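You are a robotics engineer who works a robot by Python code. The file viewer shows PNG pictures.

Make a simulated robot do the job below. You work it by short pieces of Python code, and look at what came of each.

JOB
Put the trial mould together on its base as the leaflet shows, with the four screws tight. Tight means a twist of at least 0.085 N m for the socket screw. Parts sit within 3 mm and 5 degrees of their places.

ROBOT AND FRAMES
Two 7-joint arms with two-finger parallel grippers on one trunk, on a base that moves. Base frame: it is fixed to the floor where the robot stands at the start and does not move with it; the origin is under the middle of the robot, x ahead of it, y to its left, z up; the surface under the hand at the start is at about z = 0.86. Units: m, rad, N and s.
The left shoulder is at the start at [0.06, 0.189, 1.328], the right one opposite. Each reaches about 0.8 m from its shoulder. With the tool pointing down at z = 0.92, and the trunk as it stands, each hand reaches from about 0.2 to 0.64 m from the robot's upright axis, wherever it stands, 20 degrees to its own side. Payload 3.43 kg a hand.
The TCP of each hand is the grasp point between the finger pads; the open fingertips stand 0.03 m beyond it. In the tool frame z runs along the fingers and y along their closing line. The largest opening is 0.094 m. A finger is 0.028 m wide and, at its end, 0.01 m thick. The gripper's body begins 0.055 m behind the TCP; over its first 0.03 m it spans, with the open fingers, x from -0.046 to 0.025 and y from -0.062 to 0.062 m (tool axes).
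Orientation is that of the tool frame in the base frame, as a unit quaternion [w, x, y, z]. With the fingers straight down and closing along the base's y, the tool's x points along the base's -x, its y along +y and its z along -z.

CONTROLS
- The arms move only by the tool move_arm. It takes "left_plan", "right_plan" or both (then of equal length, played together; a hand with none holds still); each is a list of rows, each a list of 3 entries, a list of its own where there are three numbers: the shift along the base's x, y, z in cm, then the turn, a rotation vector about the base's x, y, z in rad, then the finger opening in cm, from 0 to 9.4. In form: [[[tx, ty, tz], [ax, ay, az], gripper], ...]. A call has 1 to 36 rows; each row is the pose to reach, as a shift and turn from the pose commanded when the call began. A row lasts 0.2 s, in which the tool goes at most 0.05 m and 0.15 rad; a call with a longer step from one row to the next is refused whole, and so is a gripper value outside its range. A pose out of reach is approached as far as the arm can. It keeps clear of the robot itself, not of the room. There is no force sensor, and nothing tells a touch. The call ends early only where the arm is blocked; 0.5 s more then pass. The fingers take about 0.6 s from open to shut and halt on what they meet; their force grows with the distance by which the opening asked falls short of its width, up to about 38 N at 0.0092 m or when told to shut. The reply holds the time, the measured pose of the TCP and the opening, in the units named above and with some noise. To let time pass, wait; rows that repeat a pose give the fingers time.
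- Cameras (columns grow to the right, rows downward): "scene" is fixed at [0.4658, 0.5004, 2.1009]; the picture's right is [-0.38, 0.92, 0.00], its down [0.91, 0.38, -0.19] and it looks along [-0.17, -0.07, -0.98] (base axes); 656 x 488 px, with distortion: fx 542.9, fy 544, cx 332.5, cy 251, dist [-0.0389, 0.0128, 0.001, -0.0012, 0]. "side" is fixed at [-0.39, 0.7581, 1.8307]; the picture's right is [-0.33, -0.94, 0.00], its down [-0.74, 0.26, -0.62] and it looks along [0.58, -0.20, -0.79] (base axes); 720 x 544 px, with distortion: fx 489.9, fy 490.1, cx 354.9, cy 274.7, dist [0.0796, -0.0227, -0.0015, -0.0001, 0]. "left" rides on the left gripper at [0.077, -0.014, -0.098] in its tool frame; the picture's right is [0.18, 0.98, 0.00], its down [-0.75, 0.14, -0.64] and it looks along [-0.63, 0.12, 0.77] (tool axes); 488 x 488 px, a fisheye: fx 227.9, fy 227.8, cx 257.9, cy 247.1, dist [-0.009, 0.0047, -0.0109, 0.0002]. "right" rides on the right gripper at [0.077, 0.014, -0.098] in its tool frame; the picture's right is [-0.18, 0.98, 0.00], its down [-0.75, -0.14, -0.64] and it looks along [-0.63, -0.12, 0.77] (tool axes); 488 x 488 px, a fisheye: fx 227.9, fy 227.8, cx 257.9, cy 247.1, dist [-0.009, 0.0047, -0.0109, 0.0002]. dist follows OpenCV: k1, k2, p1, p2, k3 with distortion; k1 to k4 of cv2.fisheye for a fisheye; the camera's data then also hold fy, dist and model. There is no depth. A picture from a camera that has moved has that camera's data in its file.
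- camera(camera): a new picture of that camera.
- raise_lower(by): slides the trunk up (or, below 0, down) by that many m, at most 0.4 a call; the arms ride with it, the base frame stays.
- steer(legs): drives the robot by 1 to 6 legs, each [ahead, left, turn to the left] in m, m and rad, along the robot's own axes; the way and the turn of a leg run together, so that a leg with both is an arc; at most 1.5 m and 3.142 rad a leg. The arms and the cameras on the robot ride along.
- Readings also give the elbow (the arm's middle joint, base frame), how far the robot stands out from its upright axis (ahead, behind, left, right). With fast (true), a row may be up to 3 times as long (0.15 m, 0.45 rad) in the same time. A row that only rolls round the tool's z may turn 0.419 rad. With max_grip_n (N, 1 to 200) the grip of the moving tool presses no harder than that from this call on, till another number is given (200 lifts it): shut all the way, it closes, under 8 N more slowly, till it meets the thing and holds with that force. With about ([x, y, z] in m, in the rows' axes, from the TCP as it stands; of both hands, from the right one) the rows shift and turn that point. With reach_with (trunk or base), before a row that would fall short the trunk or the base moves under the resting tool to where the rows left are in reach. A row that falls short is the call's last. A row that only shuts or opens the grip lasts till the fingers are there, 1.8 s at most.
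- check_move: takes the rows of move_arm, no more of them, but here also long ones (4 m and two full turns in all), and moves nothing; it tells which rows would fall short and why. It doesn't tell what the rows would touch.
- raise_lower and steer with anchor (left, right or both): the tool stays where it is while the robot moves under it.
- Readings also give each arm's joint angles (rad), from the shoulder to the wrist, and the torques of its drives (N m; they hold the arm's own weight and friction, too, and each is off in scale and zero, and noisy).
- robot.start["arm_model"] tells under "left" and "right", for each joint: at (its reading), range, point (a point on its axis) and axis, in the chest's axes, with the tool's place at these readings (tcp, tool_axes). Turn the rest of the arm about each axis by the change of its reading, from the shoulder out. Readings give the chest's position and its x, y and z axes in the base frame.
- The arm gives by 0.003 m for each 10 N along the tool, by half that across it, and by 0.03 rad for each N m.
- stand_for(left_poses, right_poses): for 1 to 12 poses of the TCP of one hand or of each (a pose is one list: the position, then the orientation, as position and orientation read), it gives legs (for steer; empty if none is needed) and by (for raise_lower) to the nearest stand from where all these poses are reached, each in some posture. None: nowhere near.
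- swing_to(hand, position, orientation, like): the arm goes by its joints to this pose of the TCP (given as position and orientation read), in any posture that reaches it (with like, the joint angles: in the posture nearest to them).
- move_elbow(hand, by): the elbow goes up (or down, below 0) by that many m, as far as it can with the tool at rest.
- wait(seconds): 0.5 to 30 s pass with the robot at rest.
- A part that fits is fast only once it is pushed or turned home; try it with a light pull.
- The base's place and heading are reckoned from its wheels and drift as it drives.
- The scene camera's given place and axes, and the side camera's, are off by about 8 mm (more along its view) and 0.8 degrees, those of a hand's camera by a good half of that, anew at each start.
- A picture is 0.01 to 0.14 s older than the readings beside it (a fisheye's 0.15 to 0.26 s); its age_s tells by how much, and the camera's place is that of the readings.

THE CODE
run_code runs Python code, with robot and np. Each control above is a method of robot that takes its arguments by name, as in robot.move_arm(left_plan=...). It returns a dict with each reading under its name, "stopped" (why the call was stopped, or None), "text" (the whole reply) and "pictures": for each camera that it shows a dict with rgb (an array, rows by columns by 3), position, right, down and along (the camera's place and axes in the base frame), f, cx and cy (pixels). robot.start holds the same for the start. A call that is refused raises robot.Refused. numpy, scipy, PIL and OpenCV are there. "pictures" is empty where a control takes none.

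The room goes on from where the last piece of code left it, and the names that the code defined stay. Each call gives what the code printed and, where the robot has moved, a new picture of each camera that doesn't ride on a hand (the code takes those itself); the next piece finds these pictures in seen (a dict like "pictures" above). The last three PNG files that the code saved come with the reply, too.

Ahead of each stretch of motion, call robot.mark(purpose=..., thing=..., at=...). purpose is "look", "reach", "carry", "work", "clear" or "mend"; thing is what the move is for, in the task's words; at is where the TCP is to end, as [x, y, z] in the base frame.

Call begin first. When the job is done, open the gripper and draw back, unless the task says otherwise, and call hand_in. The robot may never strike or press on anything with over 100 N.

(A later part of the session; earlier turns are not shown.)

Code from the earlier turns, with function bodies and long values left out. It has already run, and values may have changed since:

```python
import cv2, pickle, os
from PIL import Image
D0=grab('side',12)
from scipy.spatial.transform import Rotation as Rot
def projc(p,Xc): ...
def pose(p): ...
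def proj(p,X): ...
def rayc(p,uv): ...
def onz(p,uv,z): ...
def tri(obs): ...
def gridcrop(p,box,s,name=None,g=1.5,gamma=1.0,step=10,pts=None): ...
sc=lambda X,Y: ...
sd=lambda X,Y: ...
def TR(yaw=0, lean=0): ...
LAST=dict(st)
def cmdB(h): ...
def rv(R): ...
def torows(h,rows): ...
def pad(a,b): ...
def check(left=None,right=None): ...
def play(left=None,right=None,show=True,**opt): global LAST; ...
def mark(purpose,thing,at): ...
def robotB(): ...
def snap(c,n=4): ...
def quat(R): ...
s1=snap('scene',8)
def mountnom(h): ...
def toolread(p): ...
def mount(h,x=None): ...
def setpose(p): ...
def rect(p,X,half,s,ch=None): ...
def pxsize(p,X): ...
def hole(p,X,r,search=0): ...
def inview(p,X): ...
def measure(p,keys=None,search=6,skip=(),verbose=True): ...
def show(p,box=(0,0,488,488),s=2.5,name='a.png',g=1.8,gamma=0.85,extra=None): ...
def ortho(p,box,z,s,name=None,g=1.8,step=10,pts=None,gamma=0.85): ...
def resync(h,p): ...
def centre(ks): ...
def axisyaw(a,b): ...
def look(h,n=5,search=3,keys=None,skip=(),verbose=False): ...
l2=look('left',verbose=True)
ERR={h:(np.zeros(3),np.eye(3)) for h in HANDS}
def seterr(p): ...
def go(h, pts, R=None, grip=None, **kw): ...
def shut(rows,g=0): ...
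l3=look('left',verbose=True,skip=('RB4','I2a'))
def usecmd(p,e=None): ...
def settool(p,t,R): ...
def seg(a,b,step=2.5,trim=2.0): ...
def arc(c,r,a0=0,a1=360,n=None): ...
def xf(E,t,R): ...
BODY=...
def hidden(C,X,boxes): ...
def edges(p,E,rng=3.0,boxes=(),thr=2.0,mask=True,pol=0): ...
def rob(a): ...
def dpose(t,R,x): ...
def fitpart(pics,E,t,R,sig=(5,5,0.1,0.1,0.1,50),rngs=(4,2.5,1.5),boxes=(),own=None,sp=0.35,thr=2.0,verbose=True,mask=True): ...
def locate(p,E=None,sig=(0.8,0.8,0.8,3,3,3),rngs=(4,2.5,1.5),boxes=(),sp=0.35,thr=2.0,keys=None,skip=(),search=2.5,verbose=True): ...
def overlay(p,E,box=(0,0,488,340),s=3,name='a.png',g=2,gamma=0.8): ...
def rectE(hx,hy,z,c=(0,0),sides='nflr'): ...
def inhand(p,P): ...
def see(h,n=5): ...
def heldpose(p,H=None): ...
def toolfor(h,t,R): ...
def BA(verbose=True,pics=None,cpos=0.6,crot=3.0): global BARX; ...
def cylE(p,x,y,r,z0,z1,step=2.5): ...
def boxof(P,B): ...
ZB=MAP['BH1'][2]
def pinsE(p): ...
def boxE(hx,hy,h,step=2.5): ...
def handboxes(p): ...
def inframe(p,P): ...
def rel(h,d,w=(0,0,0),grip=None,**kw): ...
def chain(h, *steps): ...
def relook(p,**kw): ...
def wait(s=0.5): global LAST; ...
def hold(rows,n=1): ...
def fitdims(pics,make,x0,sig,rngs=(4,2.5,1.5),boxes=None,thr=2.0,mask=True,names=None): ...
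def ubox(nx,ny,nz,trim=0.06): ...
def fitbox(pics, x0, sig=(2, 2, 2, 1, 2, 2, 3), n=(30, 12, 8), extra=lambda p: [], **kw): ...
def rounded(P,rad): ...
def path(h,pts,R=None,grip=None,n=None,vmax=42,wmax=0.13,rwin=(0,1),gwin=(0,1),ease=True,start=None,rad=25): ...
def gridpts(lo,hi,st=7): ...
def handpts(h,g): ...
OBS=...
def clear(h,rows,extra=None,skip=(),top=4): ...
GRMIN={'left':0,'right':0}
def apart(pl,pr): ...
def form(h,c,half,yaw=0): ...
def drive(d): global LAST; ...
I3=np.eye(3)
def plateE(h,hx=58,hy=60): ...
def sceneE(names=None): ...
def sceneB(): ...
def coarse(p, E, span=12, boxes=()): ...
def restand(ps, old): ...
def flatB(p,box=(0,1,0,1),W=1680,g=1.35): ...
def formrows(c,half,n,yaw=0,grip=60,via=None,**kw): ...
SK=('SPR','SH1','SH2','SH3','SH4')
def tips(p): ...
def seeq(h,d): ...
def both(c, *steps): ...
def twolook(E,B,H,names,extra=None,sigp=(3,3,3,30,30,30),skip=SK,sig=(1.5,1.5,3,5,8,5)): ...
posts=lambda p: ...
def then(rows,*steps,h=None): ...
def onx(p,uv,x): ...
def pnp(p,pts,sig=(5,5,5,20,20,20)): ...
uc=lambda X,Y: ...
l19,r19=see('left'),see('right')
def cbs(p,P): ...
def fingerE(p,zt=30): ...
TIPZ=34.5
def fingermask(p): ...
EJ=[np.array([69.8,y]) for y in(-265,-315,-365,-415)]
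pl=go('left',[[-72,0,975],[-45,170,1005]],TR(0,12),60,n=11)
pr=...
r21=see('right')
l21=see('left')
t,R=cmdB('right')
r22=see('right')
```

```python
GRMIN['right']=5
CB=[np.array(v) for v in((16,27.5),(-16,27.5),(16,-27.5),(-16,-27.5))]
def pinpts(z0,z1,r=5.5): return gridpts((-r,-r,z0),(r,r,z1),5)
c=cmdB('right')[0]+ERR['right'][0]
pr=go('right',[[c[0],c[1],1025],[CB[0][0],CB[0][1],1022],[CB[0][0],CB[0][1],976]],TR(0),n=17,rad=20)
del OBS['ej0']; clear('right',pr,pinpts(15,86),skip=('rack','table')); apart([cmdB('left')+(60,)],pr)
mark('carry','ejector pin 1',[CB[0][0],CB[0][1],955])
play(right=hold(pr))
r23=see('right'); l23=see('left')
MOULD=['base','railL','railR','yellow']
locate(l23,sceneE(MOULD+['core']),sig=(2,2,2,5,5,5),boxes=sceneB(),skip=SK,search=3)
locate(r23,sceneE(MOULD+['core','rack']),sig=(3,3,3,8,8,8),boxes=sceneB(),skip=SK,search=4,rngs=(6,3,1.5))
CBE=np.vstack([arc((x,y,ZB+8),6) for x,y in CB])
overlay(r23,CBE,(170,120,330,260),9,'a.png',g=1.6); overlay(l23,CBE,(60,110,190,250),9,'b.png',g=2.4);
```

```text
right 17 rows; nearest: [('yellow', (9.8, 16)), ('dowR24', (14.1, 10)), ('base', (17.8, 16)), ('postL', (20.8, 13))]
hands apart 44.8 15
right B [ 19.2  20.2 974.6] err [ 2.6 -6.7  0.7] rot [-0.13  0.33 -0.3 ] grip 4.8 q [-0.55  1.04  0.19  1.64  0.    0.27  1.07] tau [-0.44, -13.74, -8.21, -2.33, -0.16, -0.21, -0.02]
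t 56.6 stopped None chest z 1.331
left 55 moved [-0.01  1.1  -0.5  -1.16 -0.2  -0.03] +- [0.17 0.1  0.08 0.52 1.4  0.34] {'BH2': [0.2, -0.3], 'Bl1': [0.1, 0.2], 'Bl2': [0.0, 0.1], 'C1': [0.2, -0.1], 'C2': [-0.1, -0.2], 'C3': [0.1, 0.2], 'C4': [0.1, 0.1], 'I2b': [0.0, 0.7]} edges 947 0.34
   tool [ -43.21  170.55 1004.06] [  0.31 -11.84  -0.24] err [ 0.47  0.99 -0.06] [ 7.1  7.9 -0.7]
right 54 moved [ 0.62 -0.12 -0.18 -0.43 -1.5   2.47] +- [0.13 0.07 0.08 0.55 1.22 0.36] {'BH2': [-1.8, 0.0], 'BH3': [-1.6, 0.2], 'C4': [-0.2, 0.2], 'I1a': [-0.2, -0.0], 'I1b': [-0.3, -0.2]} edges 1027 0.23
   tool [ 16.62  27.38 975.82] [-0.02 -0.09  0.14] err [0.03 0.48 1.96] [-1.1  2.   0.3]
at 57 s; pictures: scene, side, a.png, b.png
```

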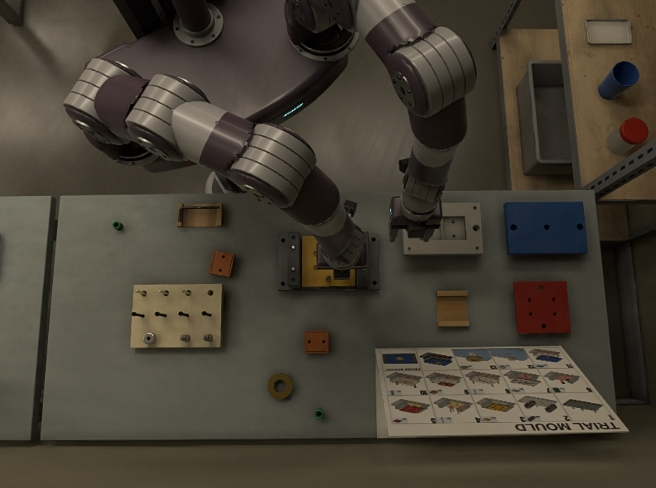

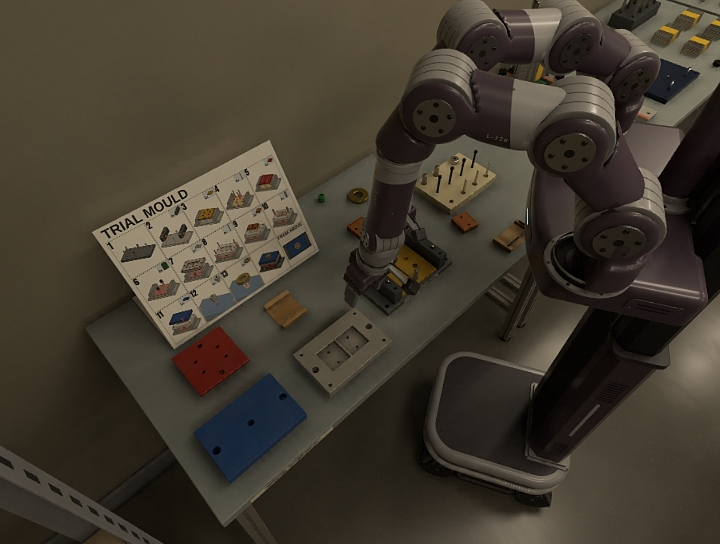

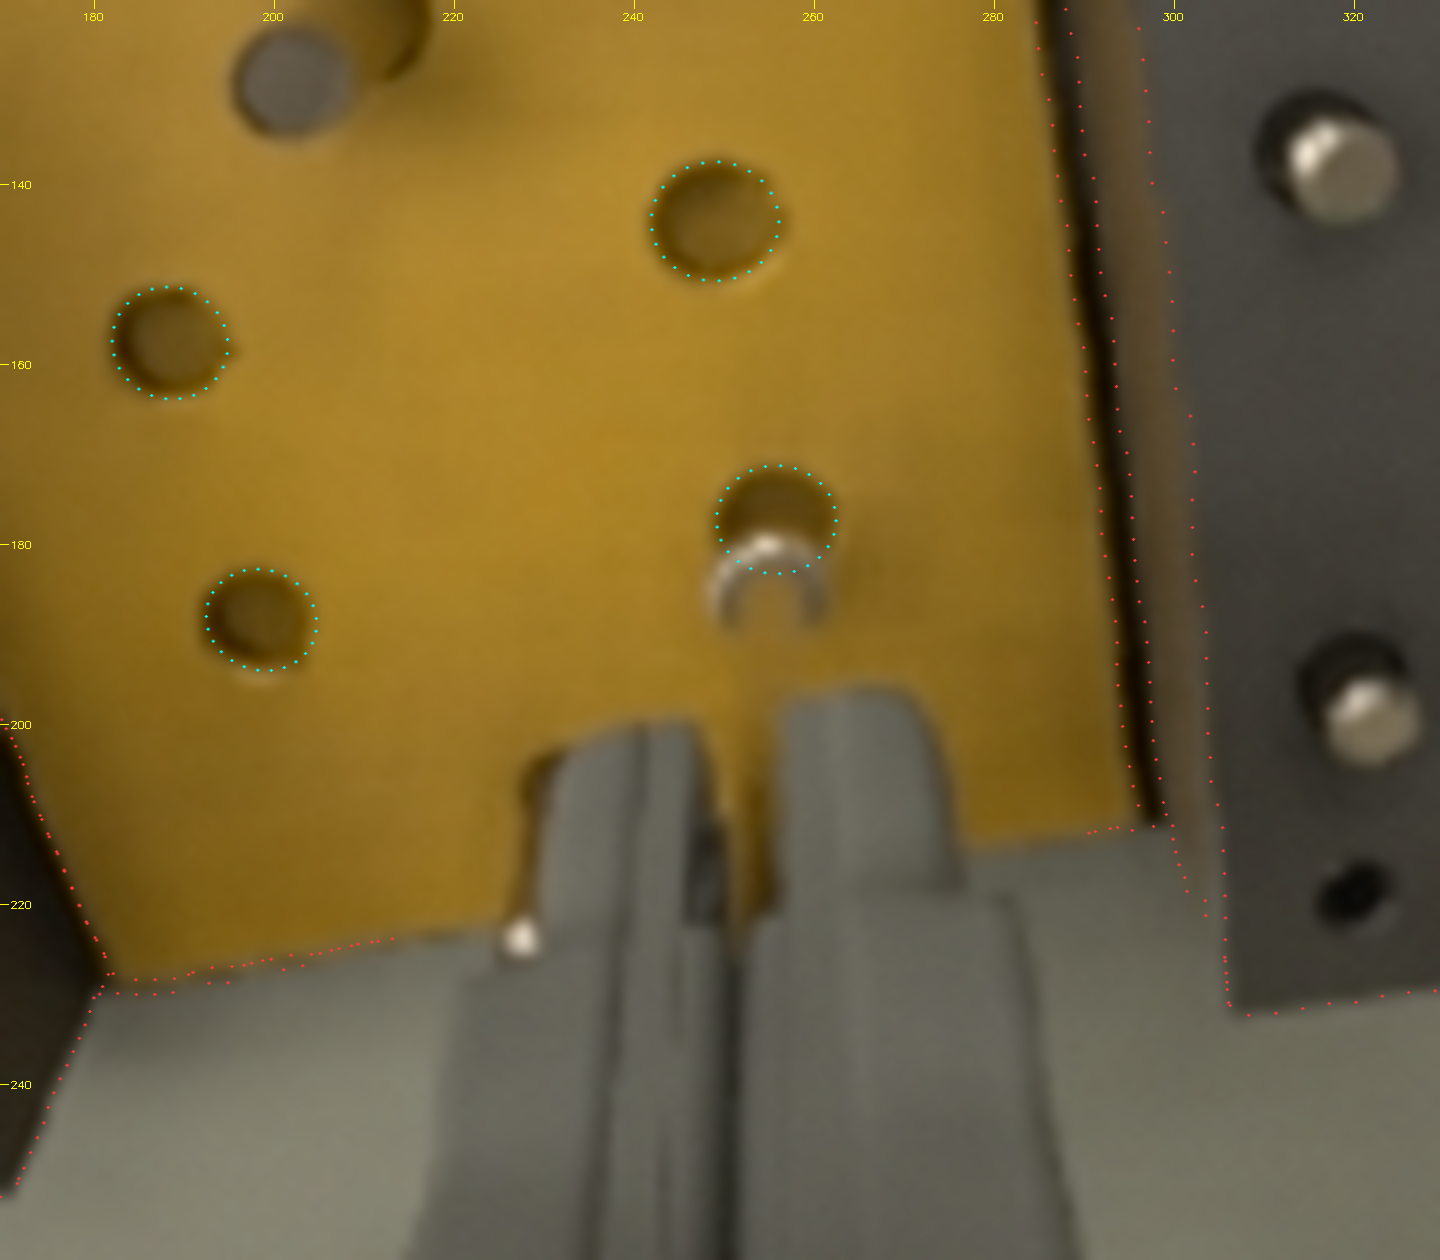

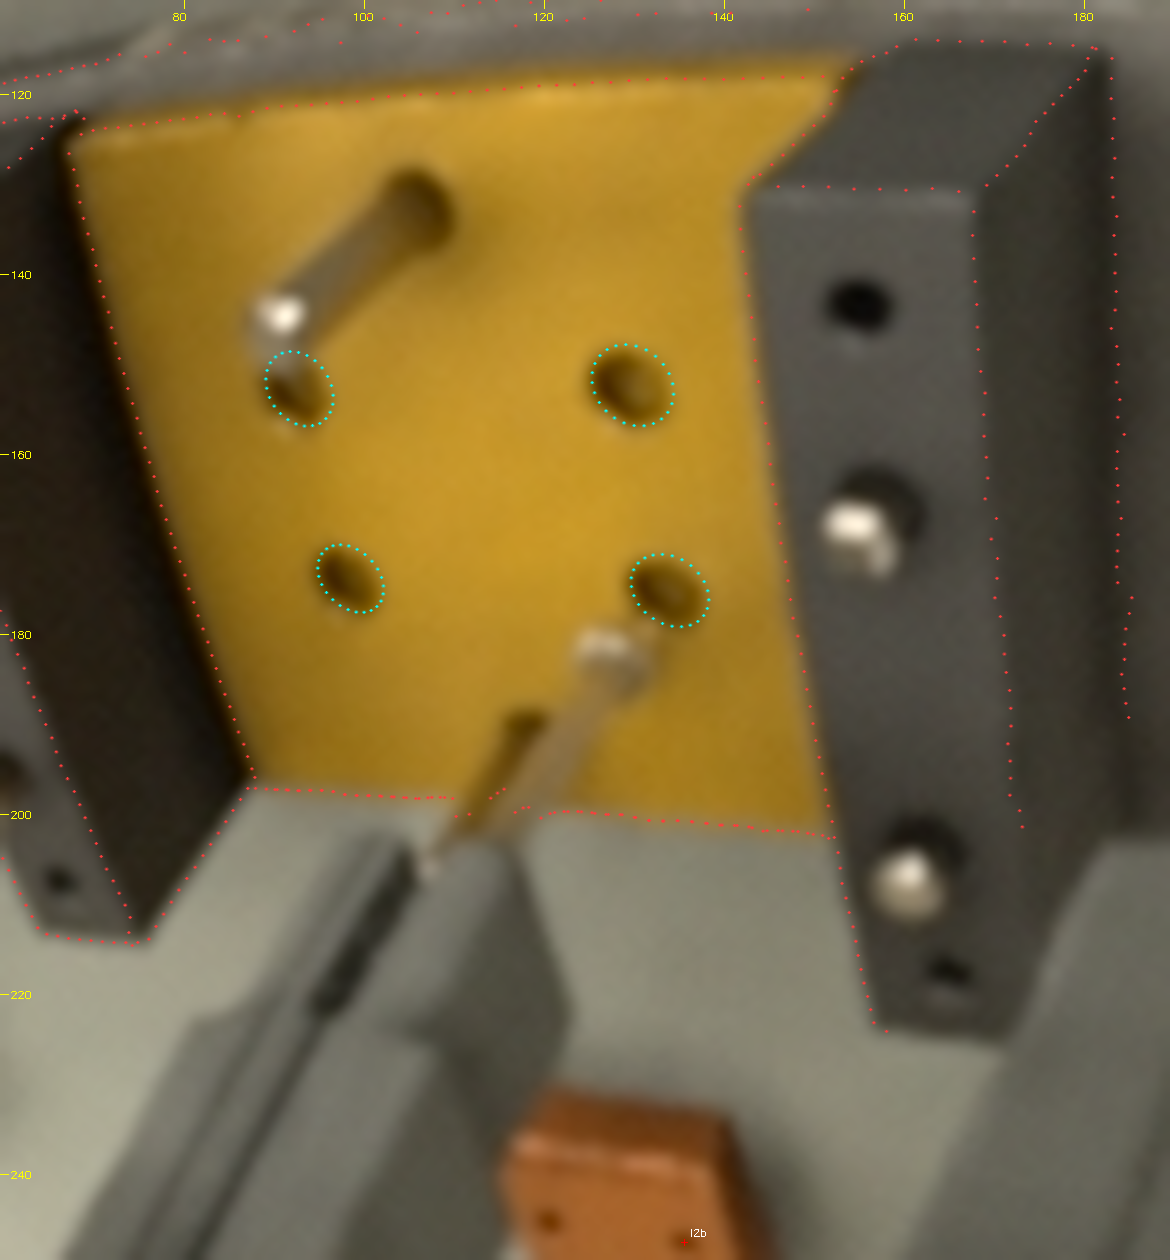

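```python
Hd,e=tri([(r23,(255,185.5)),(l23,(127.7,183.2))]); print(Hd,e,inhand(r23,(Hd,I3))[0])
print(onx(r23,[(255,185.5)],16.7))
def headE(p,c,r=5,h=3):
    C=pose(p)[1]; a=np.degrees(np.arctan2(C[1]-c[1],C[0]-c[0]))
    return np.vstack([arc(c,r,a+60,a+150,5),arc(c,r,a-150,a-60,5),arc(np.array(c)-[0,0,h],r,a-80,a+80,10)])
for p in(r23,l23): p['edgepts']=[]
Image.fromarray(np.hstack([overlay(r23,headE(r23,Hd),(238,163,273,203),22,None,g=1.8),overlay(l23,headE(l23,Hd),(112,163,147,203),22,None,g=2.6)])).save('a.png')
```

```text
[ 16.4697  26.5663 896.1833] [array([-0.2, -0.3]), array([0.1, 0.2])] [ 0.2712 -0.777  79.6318]
[[ 16.7     26.7046 896.2733]]
at 57 s; pictures: a.png
```

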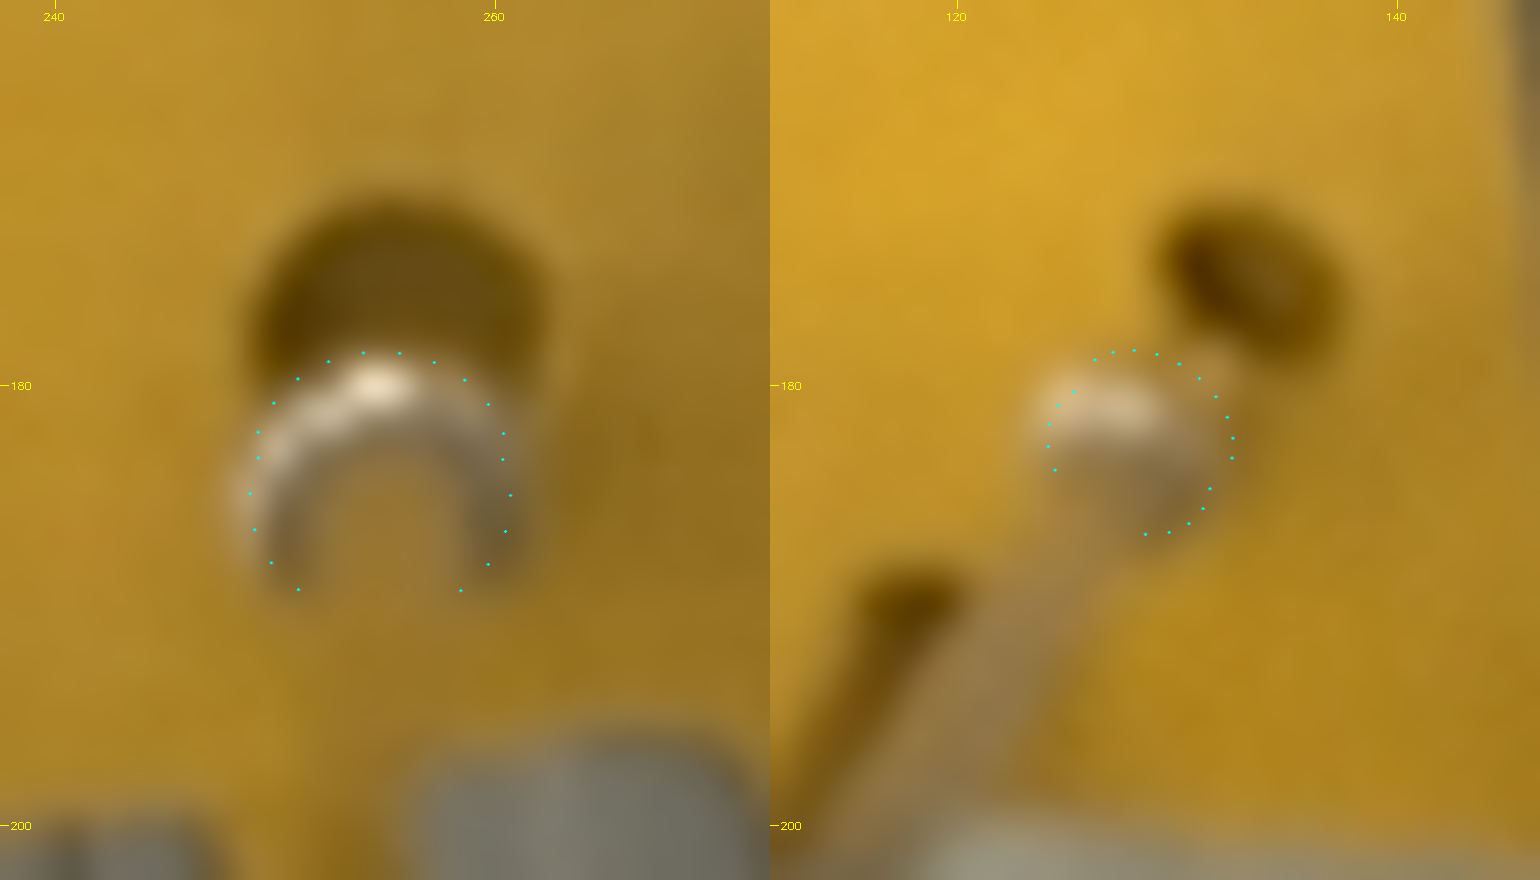

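```python
t0=np.array(LAST['right_joint torques']); e0=ERR['right'][0].copy()
play(right=hold(rel('right',[(-0.4,0.8,-6),(0,0,-12)],n=5,rad=3)))
r24=see('right'); l24=see('left')
locate(r24,sceneE(MOULD+['core','rack']),sig=(2,2,3,5,5,5),boxes=sceneB(),skip=SK+('BH2','BH3'),search=3); print(ERR['right'][0]-e0,np.array(LAST['right_joint torques'])-t0)
for p in(r24,l24): p['edgepts']=[]
Image.fromarray(np.hstack([overlay(r24,CBE,(235,165,278,210),18,None,g=1.8),overlay(l24,CBE,(112,160,152,205),18,None,g=2.6)])).save('a.png')
```

```text
right B [ 17.8  22.  959.3] err [ 1.6 -5.7  3.4] rot [-0.04  0.2  -0.06] grip 4.8 q [-0.56  1.08  0.2   1.6  -0.    0.26  1.08] tau [-0.51, -12.23, -6.51, -1.47, -0.17, -0.09, 0.02]
t 57.8 stopped None chest z 1.3312
right 56 moved [ 0.33  0.47  1.23 -1.11  0.57 -0.96] +- [0.1  0.06 0.08 0.53 1.19 0.36] {'C4': [-0.2, 0.3], 'I1a': [-0.3, 0.1], 'I1b': [-0.3, -0.0]} edges 1024 0.25
   tool [ 16.55  28.65 959.05] [-0.09 -0.05  0.09] err [0.36 0.95 3.19] [-2.2  2.5 -0.7]
[0.3258 0.4733 1.23  ] [-0.07  1.51  1.7   0.86 -0.01  0.12  0.04]
at 58 s; pictures: scene, side, a.png
```

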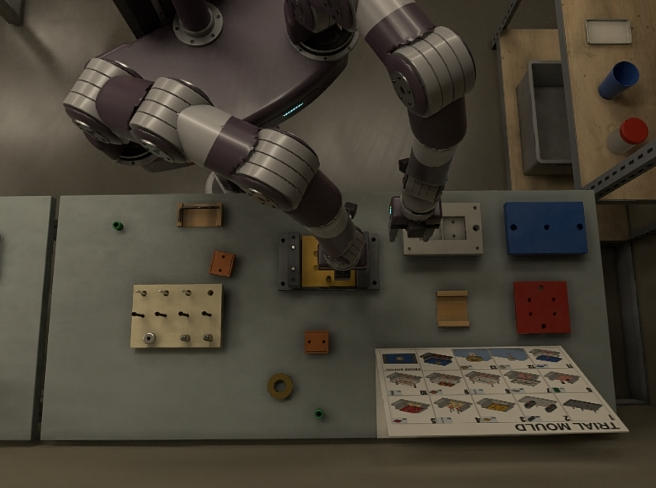

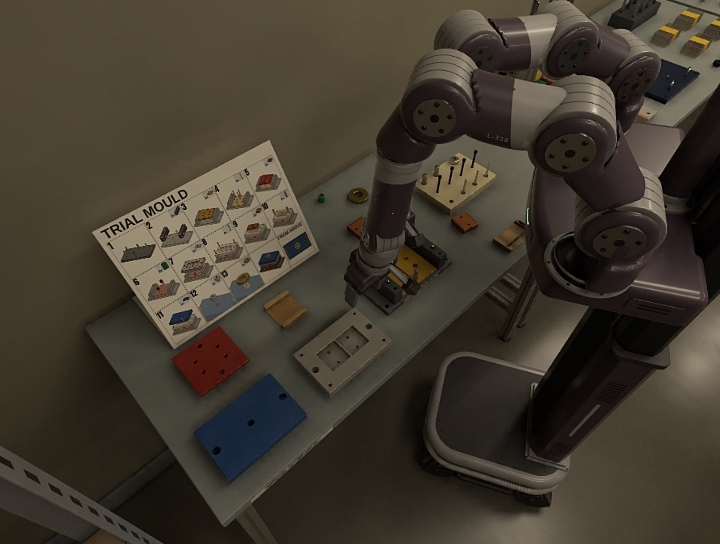

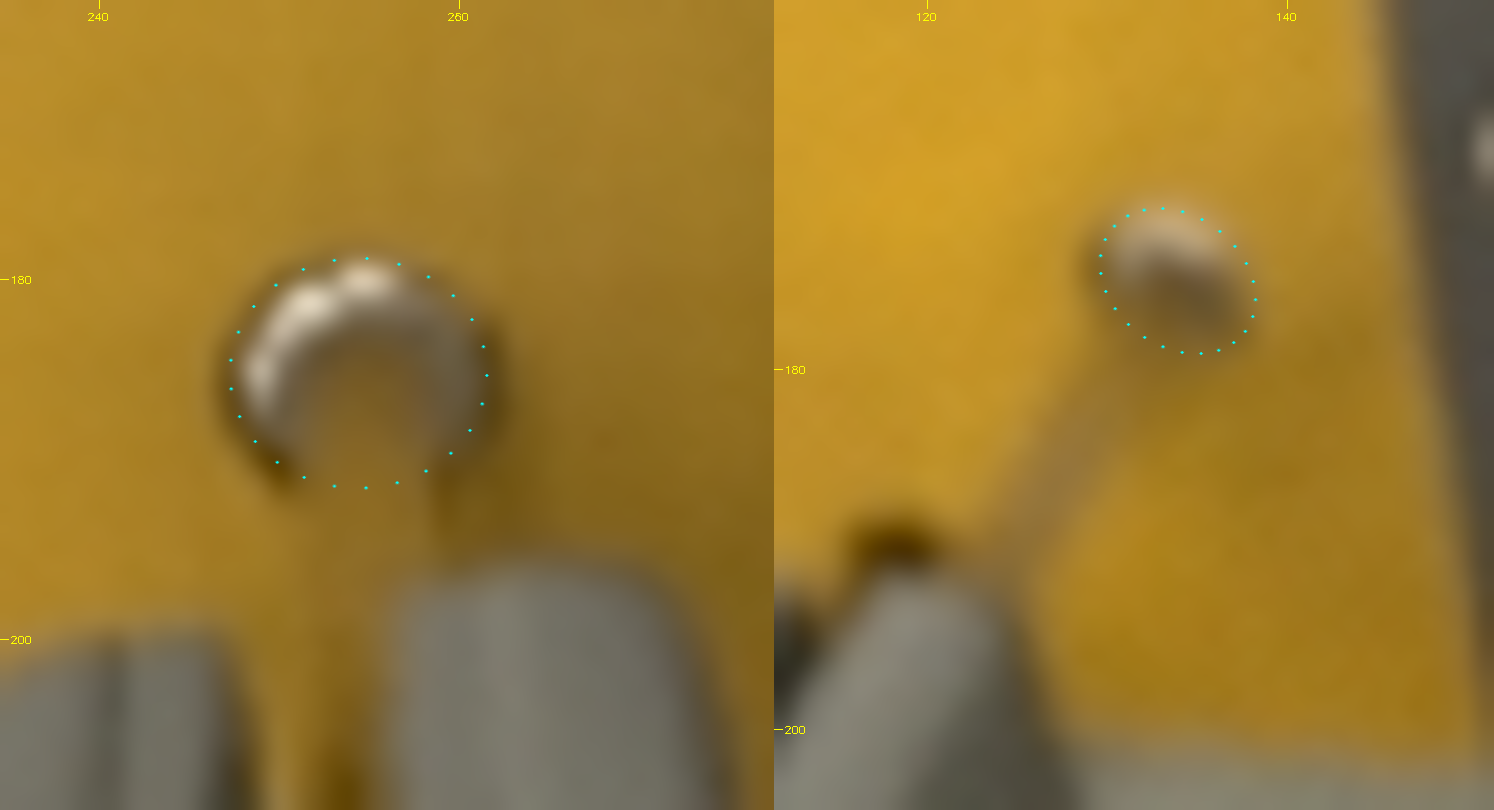

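```python
ERR_M=(np.array([0.1,0.6,1.96]),ERR['right'][1]); ERR_K=(np.array([-0.58,0.6,2.15]),ERR['right'][1])
EJ=[np.array([70.0,y]) for y in(-264.9,-314.8,-364.8,-414.8)]
def letgo(h,g,d=(0,0,1.0),n=2):
    t,R=cmdB(h); w=LAST[h+'_gripper_width']*1000
    return [(t+np.array(d)*(i+1)/n,R,w+(g-w)*(0.7 if i<n-1 else 1)) for i in range(n)]
def nextpin(i):
    x,y=CB[i-1]; OBS['pin%d'%(i-1)]=((x-2.5,y-2.5,880),(x+2.5,y+2.5,943.5))
    ERR['right']=ERR_K; rows=letgo('right',20,(0,-0.5,1.2))
    rows+=go('right',[[x,y,1000],[EJ[i][0],EJ[i][1],992],[EJ[i][0],EJ[i][1],944.5]],TR(0),20,start=rows[-1],n=16+i,rad=18)
    clear('right',rows[2:],skip=('pin%d'%(i-1),)); mark('reach','ejector pin %d'%(i+1),[EJ[i][0],EJ[i][1],944.5]); play(right=hold(rows))
    p=see('right'); locate(p,sceneE(['base','railR','rack']),sig=(2,2,2,5,5,5),boxes=sceneB(),skip=SK,search=3,rngs=(4,2.5,1.5))
    q=see('left'); locate(q,sceneE(MOULD+['core']),sig=(2,2,2,5,5,5),boxes=sceneB(),skip=SK,search=3,verbose=False)
    p['edgepts']=[]; q['edgepts']=[]
    EE=np.vstack([arc((*EJ[i],881.8),6),arc((*EJ[i],929),2.5)]); E2=np.vstack([arc((*CB[k],943.3),2.5) for k in range(i)]+[CBE])
    Image.fromarray(np.hstack([overlay(p,EE,(225,175,290,250),11,None,g=1.7),overlay(q,E2,(60,140,145,215),11,None,g=2.6)])).save('a.png')
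    return p
r25=nextpin(1)
```

```text
right 17 rows; nearest: [('ej1', (6.8, 14)), ('postL', (14.8, 0)), ('railL', (19.0, 0)), ('ej2', (23.4, 16))]
right B [  71.2 -321.7  944.6] err [ 0.6 -6.3  2.2] rot [-0.1   0.26 -0.08] grip 19.8 q [ 0.46  0.96  0.45  2.04  0.   -0.3   0.06] tau [-0.69, -10.8, -4.96, 0.69, -0.17, -0.19, -0.01]
t 63.3 stopped None chest z 1.3339
right 58 moved [ 1.61 -1.34 -0.5  -2.12  2.2  -0.23] +- [0.12 0.14 0.12 0.89 1.92 0.57] {'BH4': [-0.3, -0.4], 'I1a': [0.1, -0.1], 'I1b': [0.0, -0.0], 'I2a': [-0.1, 0.2]} edges 235 0.16
   tool [  71.61 -316.14  944.  ] [-0.12  0.13 -0.01] err [ 1.03 -0.74  1.65] [-4.3  4.7 -0.9]
   tool [ -42.61  169.35 1004.34] [  0.38 -11.8   -0.25] err [ 1.07 -0.21  0.22] [ 8.4  8.5 -0.8]
at 63 s; pictures: scene, side, a.png
```

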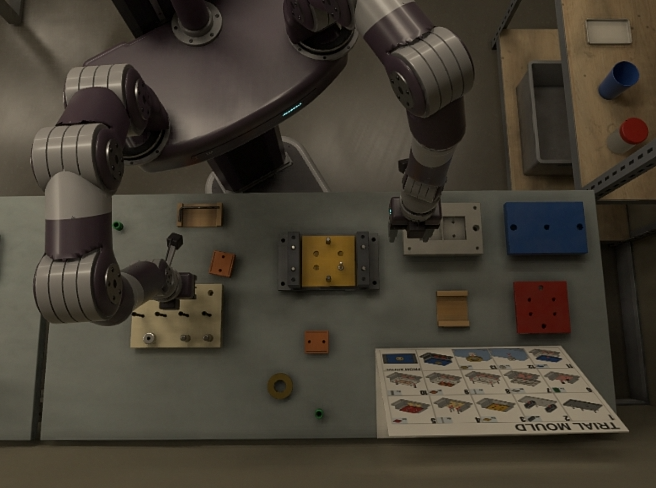

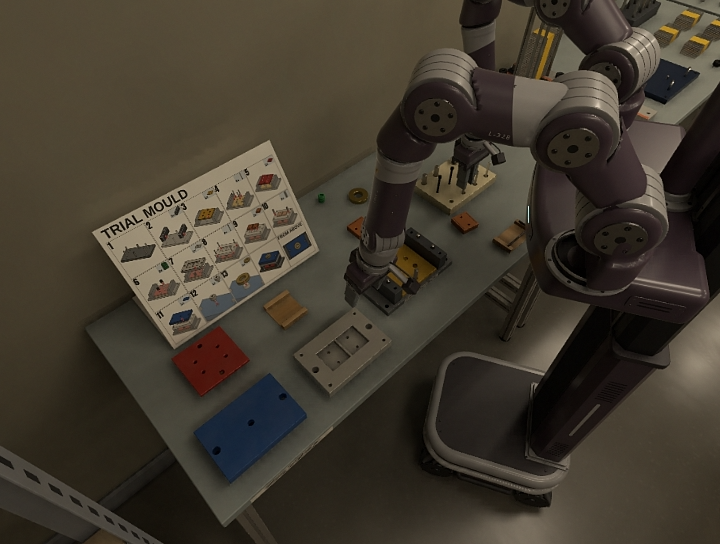

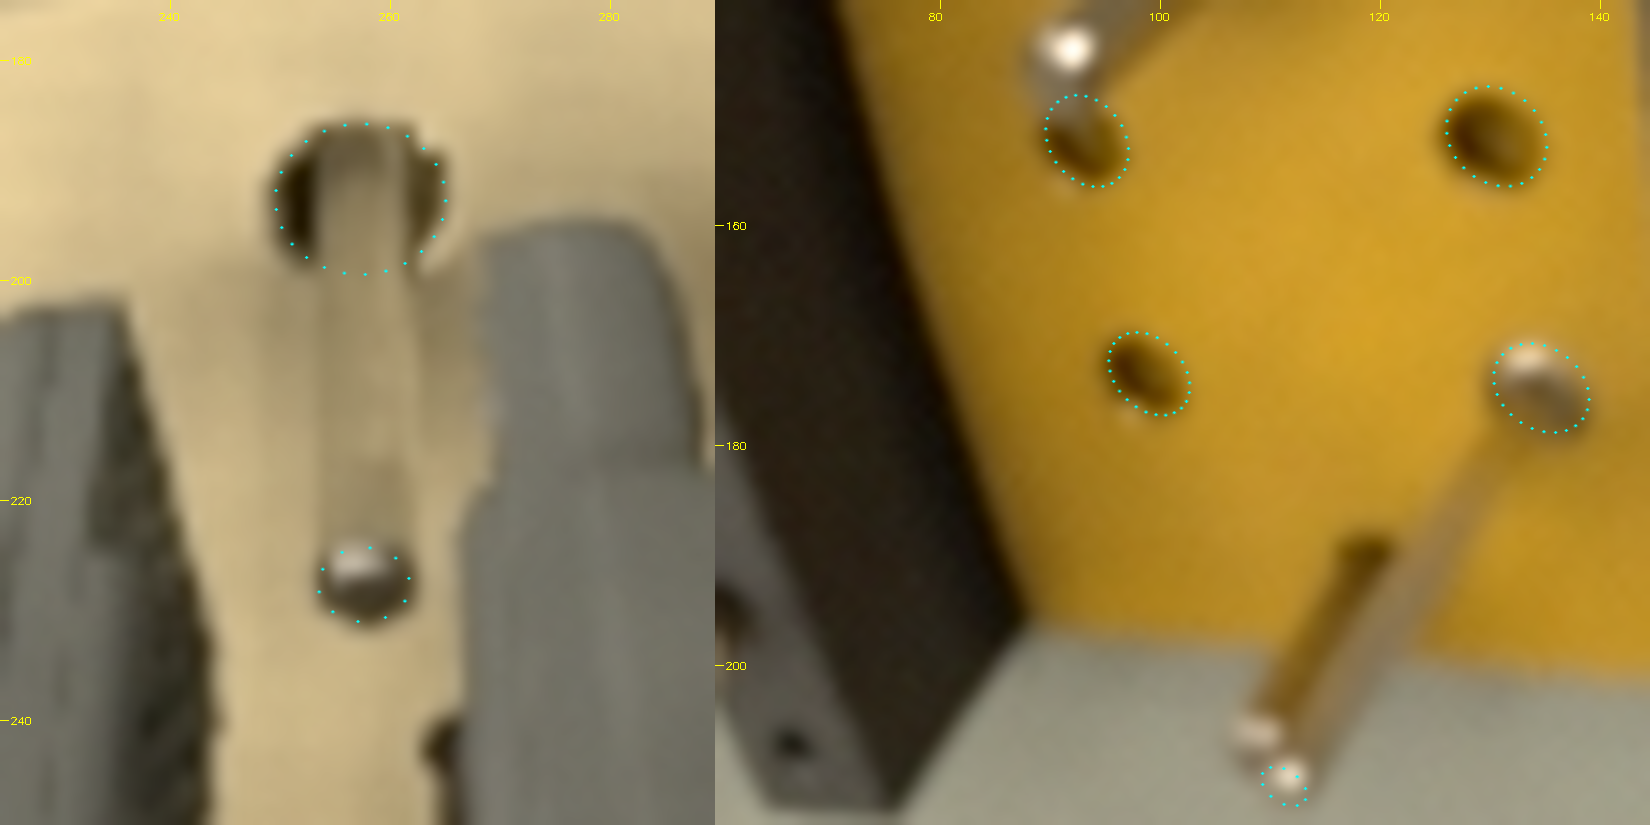

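```python
def toolray(p,uv): tm,Rm=mount(p['cam']); return tm,rayc(p,uv)@Rm.T
def toolz(p,uv,z): C,v=toolray(p,uv); return C+v*((z-C[2])/v[:,2])[:,None]
print(toolz(r22,[(246.5,199.5),(257.5,197)],30).round(2))
YOFF=-0.7
def carrypin(i,p):
    del OBS['ej%d'%i]; x,y=CB[i]; t,R=cmdB('right'); d=np.r_[EJ[i]-[0,YOFF],944.5]-p['tool'][0]
    rows=[(t+d,R,13),(t+d,R,0)]; ERR['right']=ERR_M
    rows+=go('right',[[EJ[i][0]+ERR_M[0][0]-(p['tool'][0]-t)[0],EJ[i][1]-YOFF+ERR_M[0][1]-(p['tool'][0]-t)[1],1025],[x+2,y-75,1021],[x,y-YOFF,1015],[x,y-YOFF,971]] if i<2 else
             [[EJ[i][0]+ERR_M[0][0]-(p['tool'][0]-t)[0],EJ[i][1]-YOFF+ERR_M[0][1]-(p['tool'][0]-t)[1],1025],[x+3,y-90,1021],[x,y-YOFF,1017],[x,y-YOFF,971]],TR(0),0,start=rows[-1],n=18+(i>1),rad=18)
    clear('right',rows[4:],pinpts(15,83),skip=('rack','table','ej%d'%i)); mark('carry','ejector pin %d'%(i+1),[x,y,959])
    r=play(right=hold(rows))
    a=see('right'); b=see('left')
    locate(b,sceneE(MOULD+['core']),sig=(2,2,2,5,5,5),boxes=sceneB(),skip=SK,search=3,verbose=False)
    locate(a,sceneE(MOULD+['core','rack']),sig=(2,2,2,5,5,5),boxes=sceneB(),skip=SK+('BH2','BH3'),search=3)
    tt,RR=a['tool']; Hd=tt+RR@[0.1,-0.78,79.6]; print('head expected',Hd.round(2),proj(a,Hd),proj(b,Hd))
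    ims=[]
    for q,g,w in((a,1.8,18),(b,2.6,18)):
        q['edgepts']=[]; u=proj(q,Hd)[0].round().astype(int); ims.append(overlay(q,np.vstack([headE(q,Hd,5.3),CBE]),(u[0]-w,u[1]-w-4,u[0]+w,u[1]+w-4),21,None,g=g))
    Image.fromarray(np.hstack(ims)).save('a.png'); return a,b,Hd
r26,l26,Hd=carrypin(1,r25)
```

```text
[[13.92 -3.36 30.  ]
 [14.38  3.76 30.  ]]
right 16 rows; nearest: [('yellow', (7.8, 15)), ('pin0', (15.5, 15)), ('base', (15.8, 15)), ('dowR-24', (16.7, 9))]
right B [-14.2  22.  970.6] err [ 1.9 -5.6  1.6] rot [ 0.1   0.1  -0.19] grip 4.9 q [-0.63  1.03  0.23  1.67 -0.    0.21  1.16] tau [-0.51, -13.77, -7.98, -1.9, -0.25, -0.14, 0.03]
t 68.6 stopped None chest z 1.3359
   tool [ -43.21  170.45 1004.04] [  0.32 -11.83  -0.25] err [ 0.48  0.89 -0.08] [ 7.4  8.  -0.7]
right 60 moved [-0.78  0.9  -0.82  2.46 -3.36  0.41] +- [0.12 0.07 0.07 0.54 1.22 0.37] {'C4': [-0.2, 0.2], 'I1a': [-0.1, 0.1], 'I1b': [-0.1, -0.0]} edges 1104 0.22
   tool [-16.78  29.1  970.18] [ 0.14 -0.19  0.02] err [-0.68  1.5   1.14] [ 0.3 -0.8 -0.2]
head expected [-16.62  28.52 890.57] [[254.8235 185.4372]] [[126.4017 156.6549]]
at 69 s; pictures: scene, side, a.png
```

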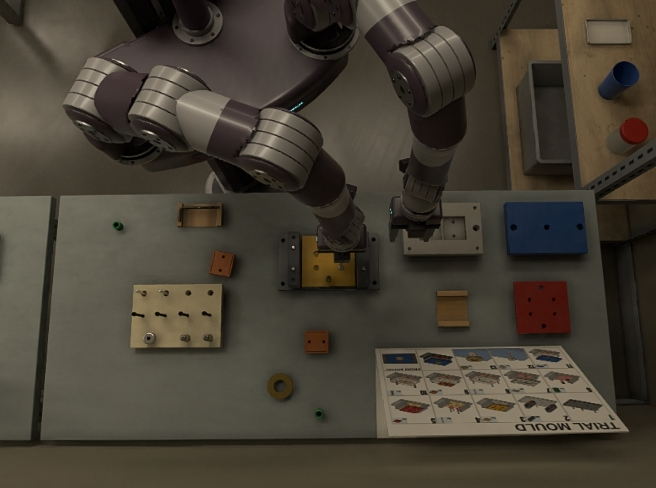

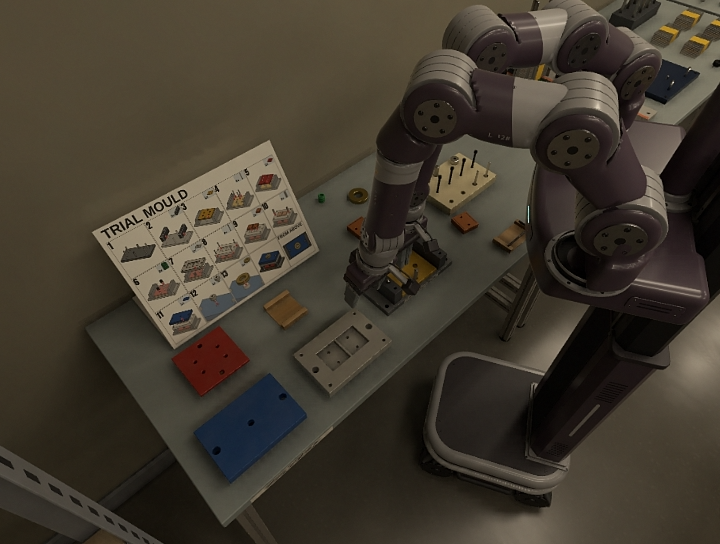

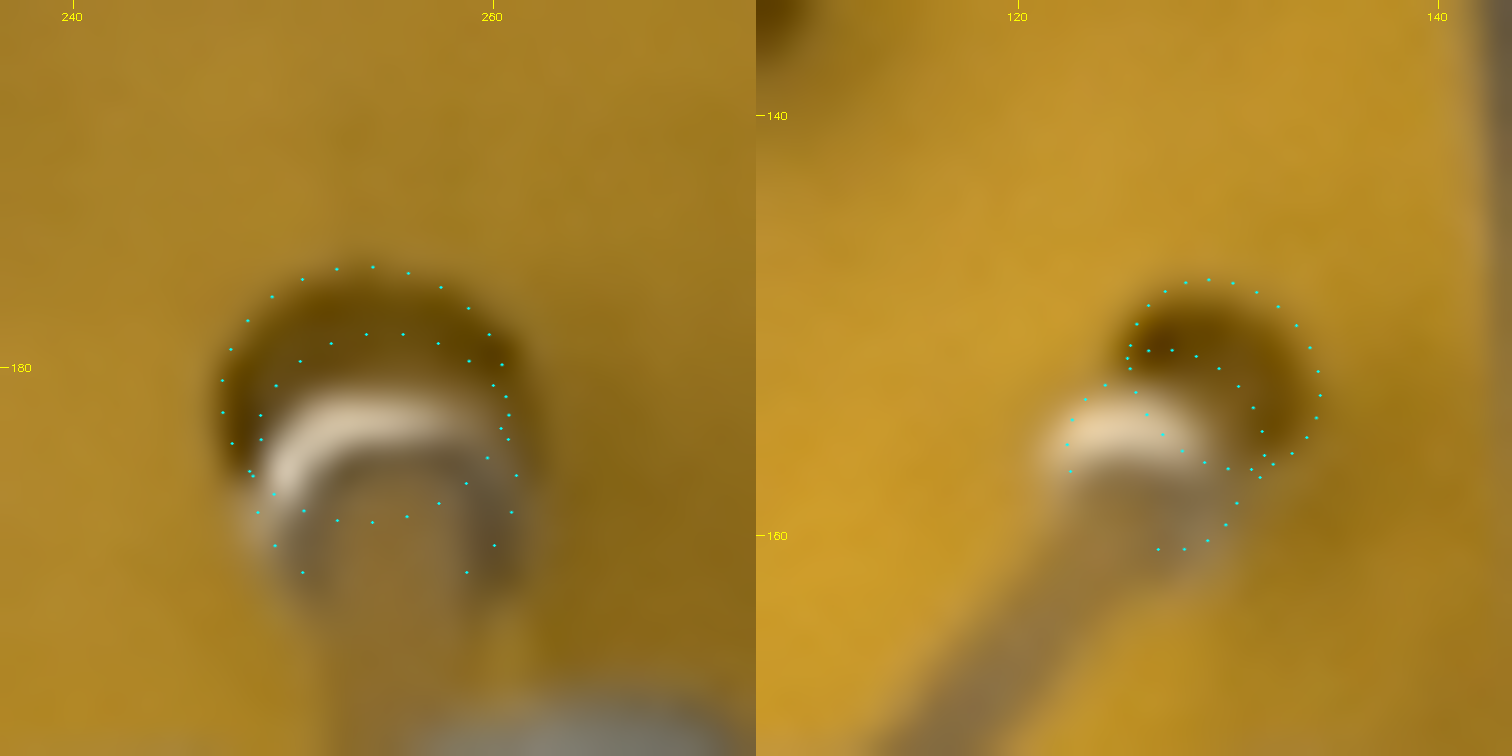

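```python
def setpin(i,a,b,ua,ub):
    Hd,e=tri([(a,ua),(b,ub)]); print(Hd.round(2),e,inhand(a,(Hd,I3))[0].round(2))
    d=np.r_[CB[i]-Hd[:2],879.4-Hd[2]-1.0]; t0=np.array(LAST['right_joint torques']); e0=ERR['right'][0].copy()
    play(right=hold(rel('right',[(d[0],d[1],-3),(0,0,d[2]+3)],n=4,rad=2)))
    p=see('right'); q=see('left'); settool(q,*b['tool'])
    locate(p,sceneE(MOULD+['core','rack']),sig=(2,2,3,5,5,5),boxes=sceneB(),skip=SK+('BH2','BH3'),search=3); print(ERR['right'][0]-e0,np.array(LAST['right_joint torques'])-t0)
    ims=[]
    for z,g,w in((p,1.8,18),(q,2.6,18)):
        z['edgepts']=[]; u=proj(z,np.r_[CB[i],880])[0].round().astype(int); ims.append(overlay(z,CBE,(u[0]-w,u[1]-w,u[0]+w,u[1]+w),18,None,g=g))
    Image.fromarray(np.hstack(ims)).save('a.png'); return p
r27=setpin(1,r26,l26,(255.0,187.1),(126.3,158.1))
```

```text
[-15.24  28.45 891.22] [array([0. , 0.1]), array([-0. , -0.1])] [-1.28 -0.85 78.96]
right B [-15.1  20.7 959.4] err [ 1.8 -5.9  3.2] rot [ 0.19 -0.04 -0.22] grip 4.9 q [-0.63  1.06  0.24  1.65 -0.01  0.19  1.16] tau [-0.74, -12.03, -6.61, -1.1, -0.1, 0.17, -0.07]
t 69.7 stopped None chest z 1.336
right 62 moved [ 0.71 -0.63  1.63  1.62 -1.06  0.29] +- [0.11 0.07 0.07 0.53 1.22 0.37] {'C4': [-0.2, 0.2], 'I1a': [-0.1, 0.1], 'I1b': [-0.1, 0.0]} edges 1092 0.21
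   tool [-16.83  27.52 958.99] [ 0.23 -0.25  0.04] err [0.03 0.87 2.77] [ 1.9 -1.9  0. ]
[ 0.7119 -0.6313  1.6307] [-0.23  1.74  1.37  0.8   0.15  0.31 -0.1 ]
at 70 s; pictures: scene, side, a.png
```

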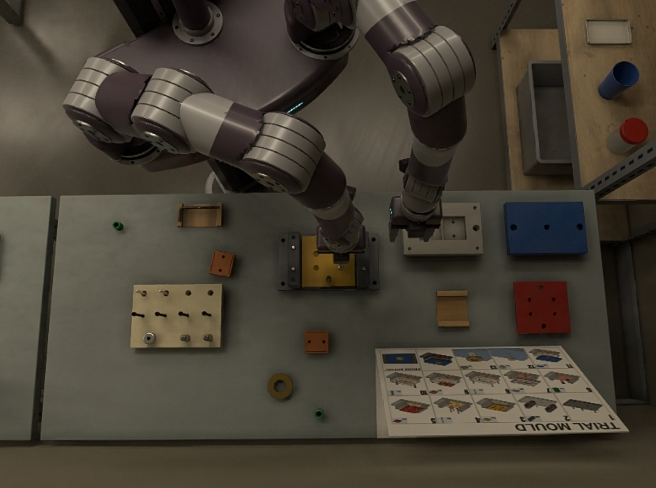

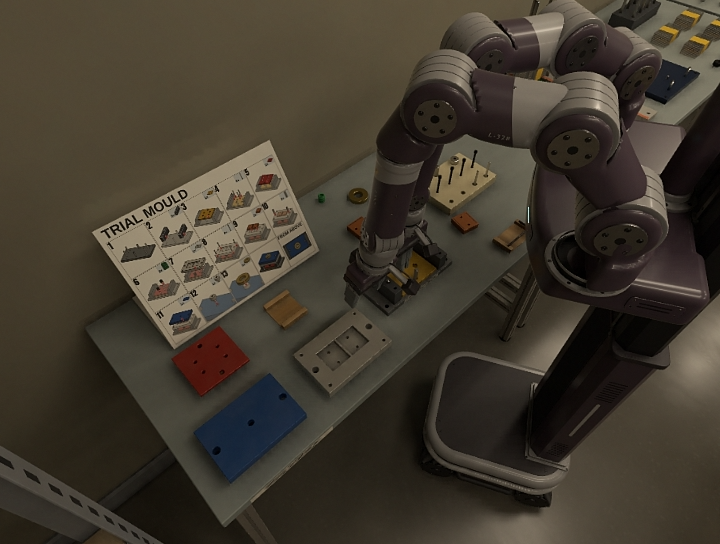

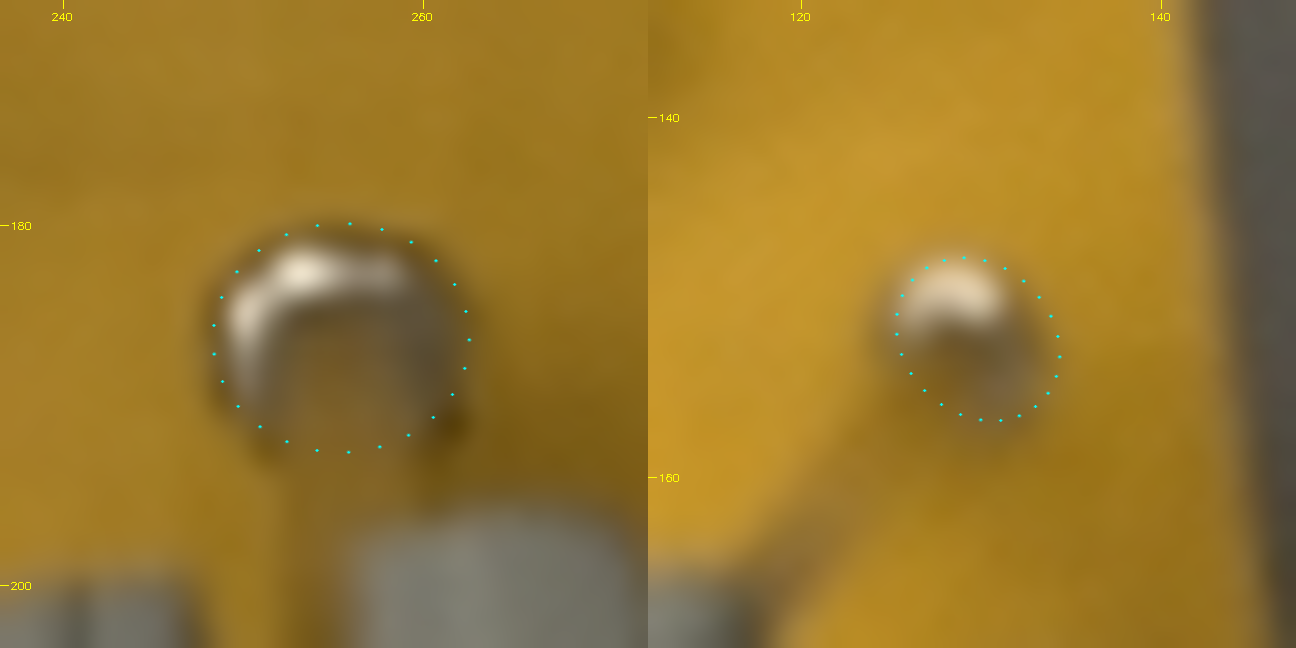

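```python
ERR_K=(np.array([0.6,-0.6,1.7]),ERR_K[1]); ERR_M=(np.array([-0.2,0.9,1.4]),ERR['right'][1])
r28=nextpin(2)
```

```text
right 18 rows; nearest: [('ej2', (6.8, 15)), ('postR', (14.0, 0)), ('pin0', (15.8, 0)), ('railL', (20.7, 0))]
right B [  72.  -370.1  943.8] err [ 2.6 -5.9  1. ] rot [ 0.08 -0.01 -0.22] grip 19.7 q [ 0.67  0.92  0.53  1.97 -0.02 -0.29 -0.13] tau [-0.99, -10.69, -5.07, 0.65, -0.17, -0.16, 0.0]
t 75.3 stopped None chest z 1.339
right 64 moved [-0.01 -0.4  -0.44  4.23  0.16 -1.4 ] +- [0.18 0.35 0.18 2.68 2.4  1.05] {'I1a': [0.1, 0.1], 'I1b': [-0.0, -0.1]} edges 171 0.14
   tool [  69.99 -365.2   944.06] [ 0.24  0.01 -0.08] err [ 0.59 -1.    1.26] [ 2.   2.7 -2. ]
   tool [ -42.55  169.14 1004.32] [  0.38 -11.8   -0.26] err [ 1.13 -0.41  0.19] [ 8.4  8.6 -0.8]
at 75 s; pictures: scene, side, a.png
```

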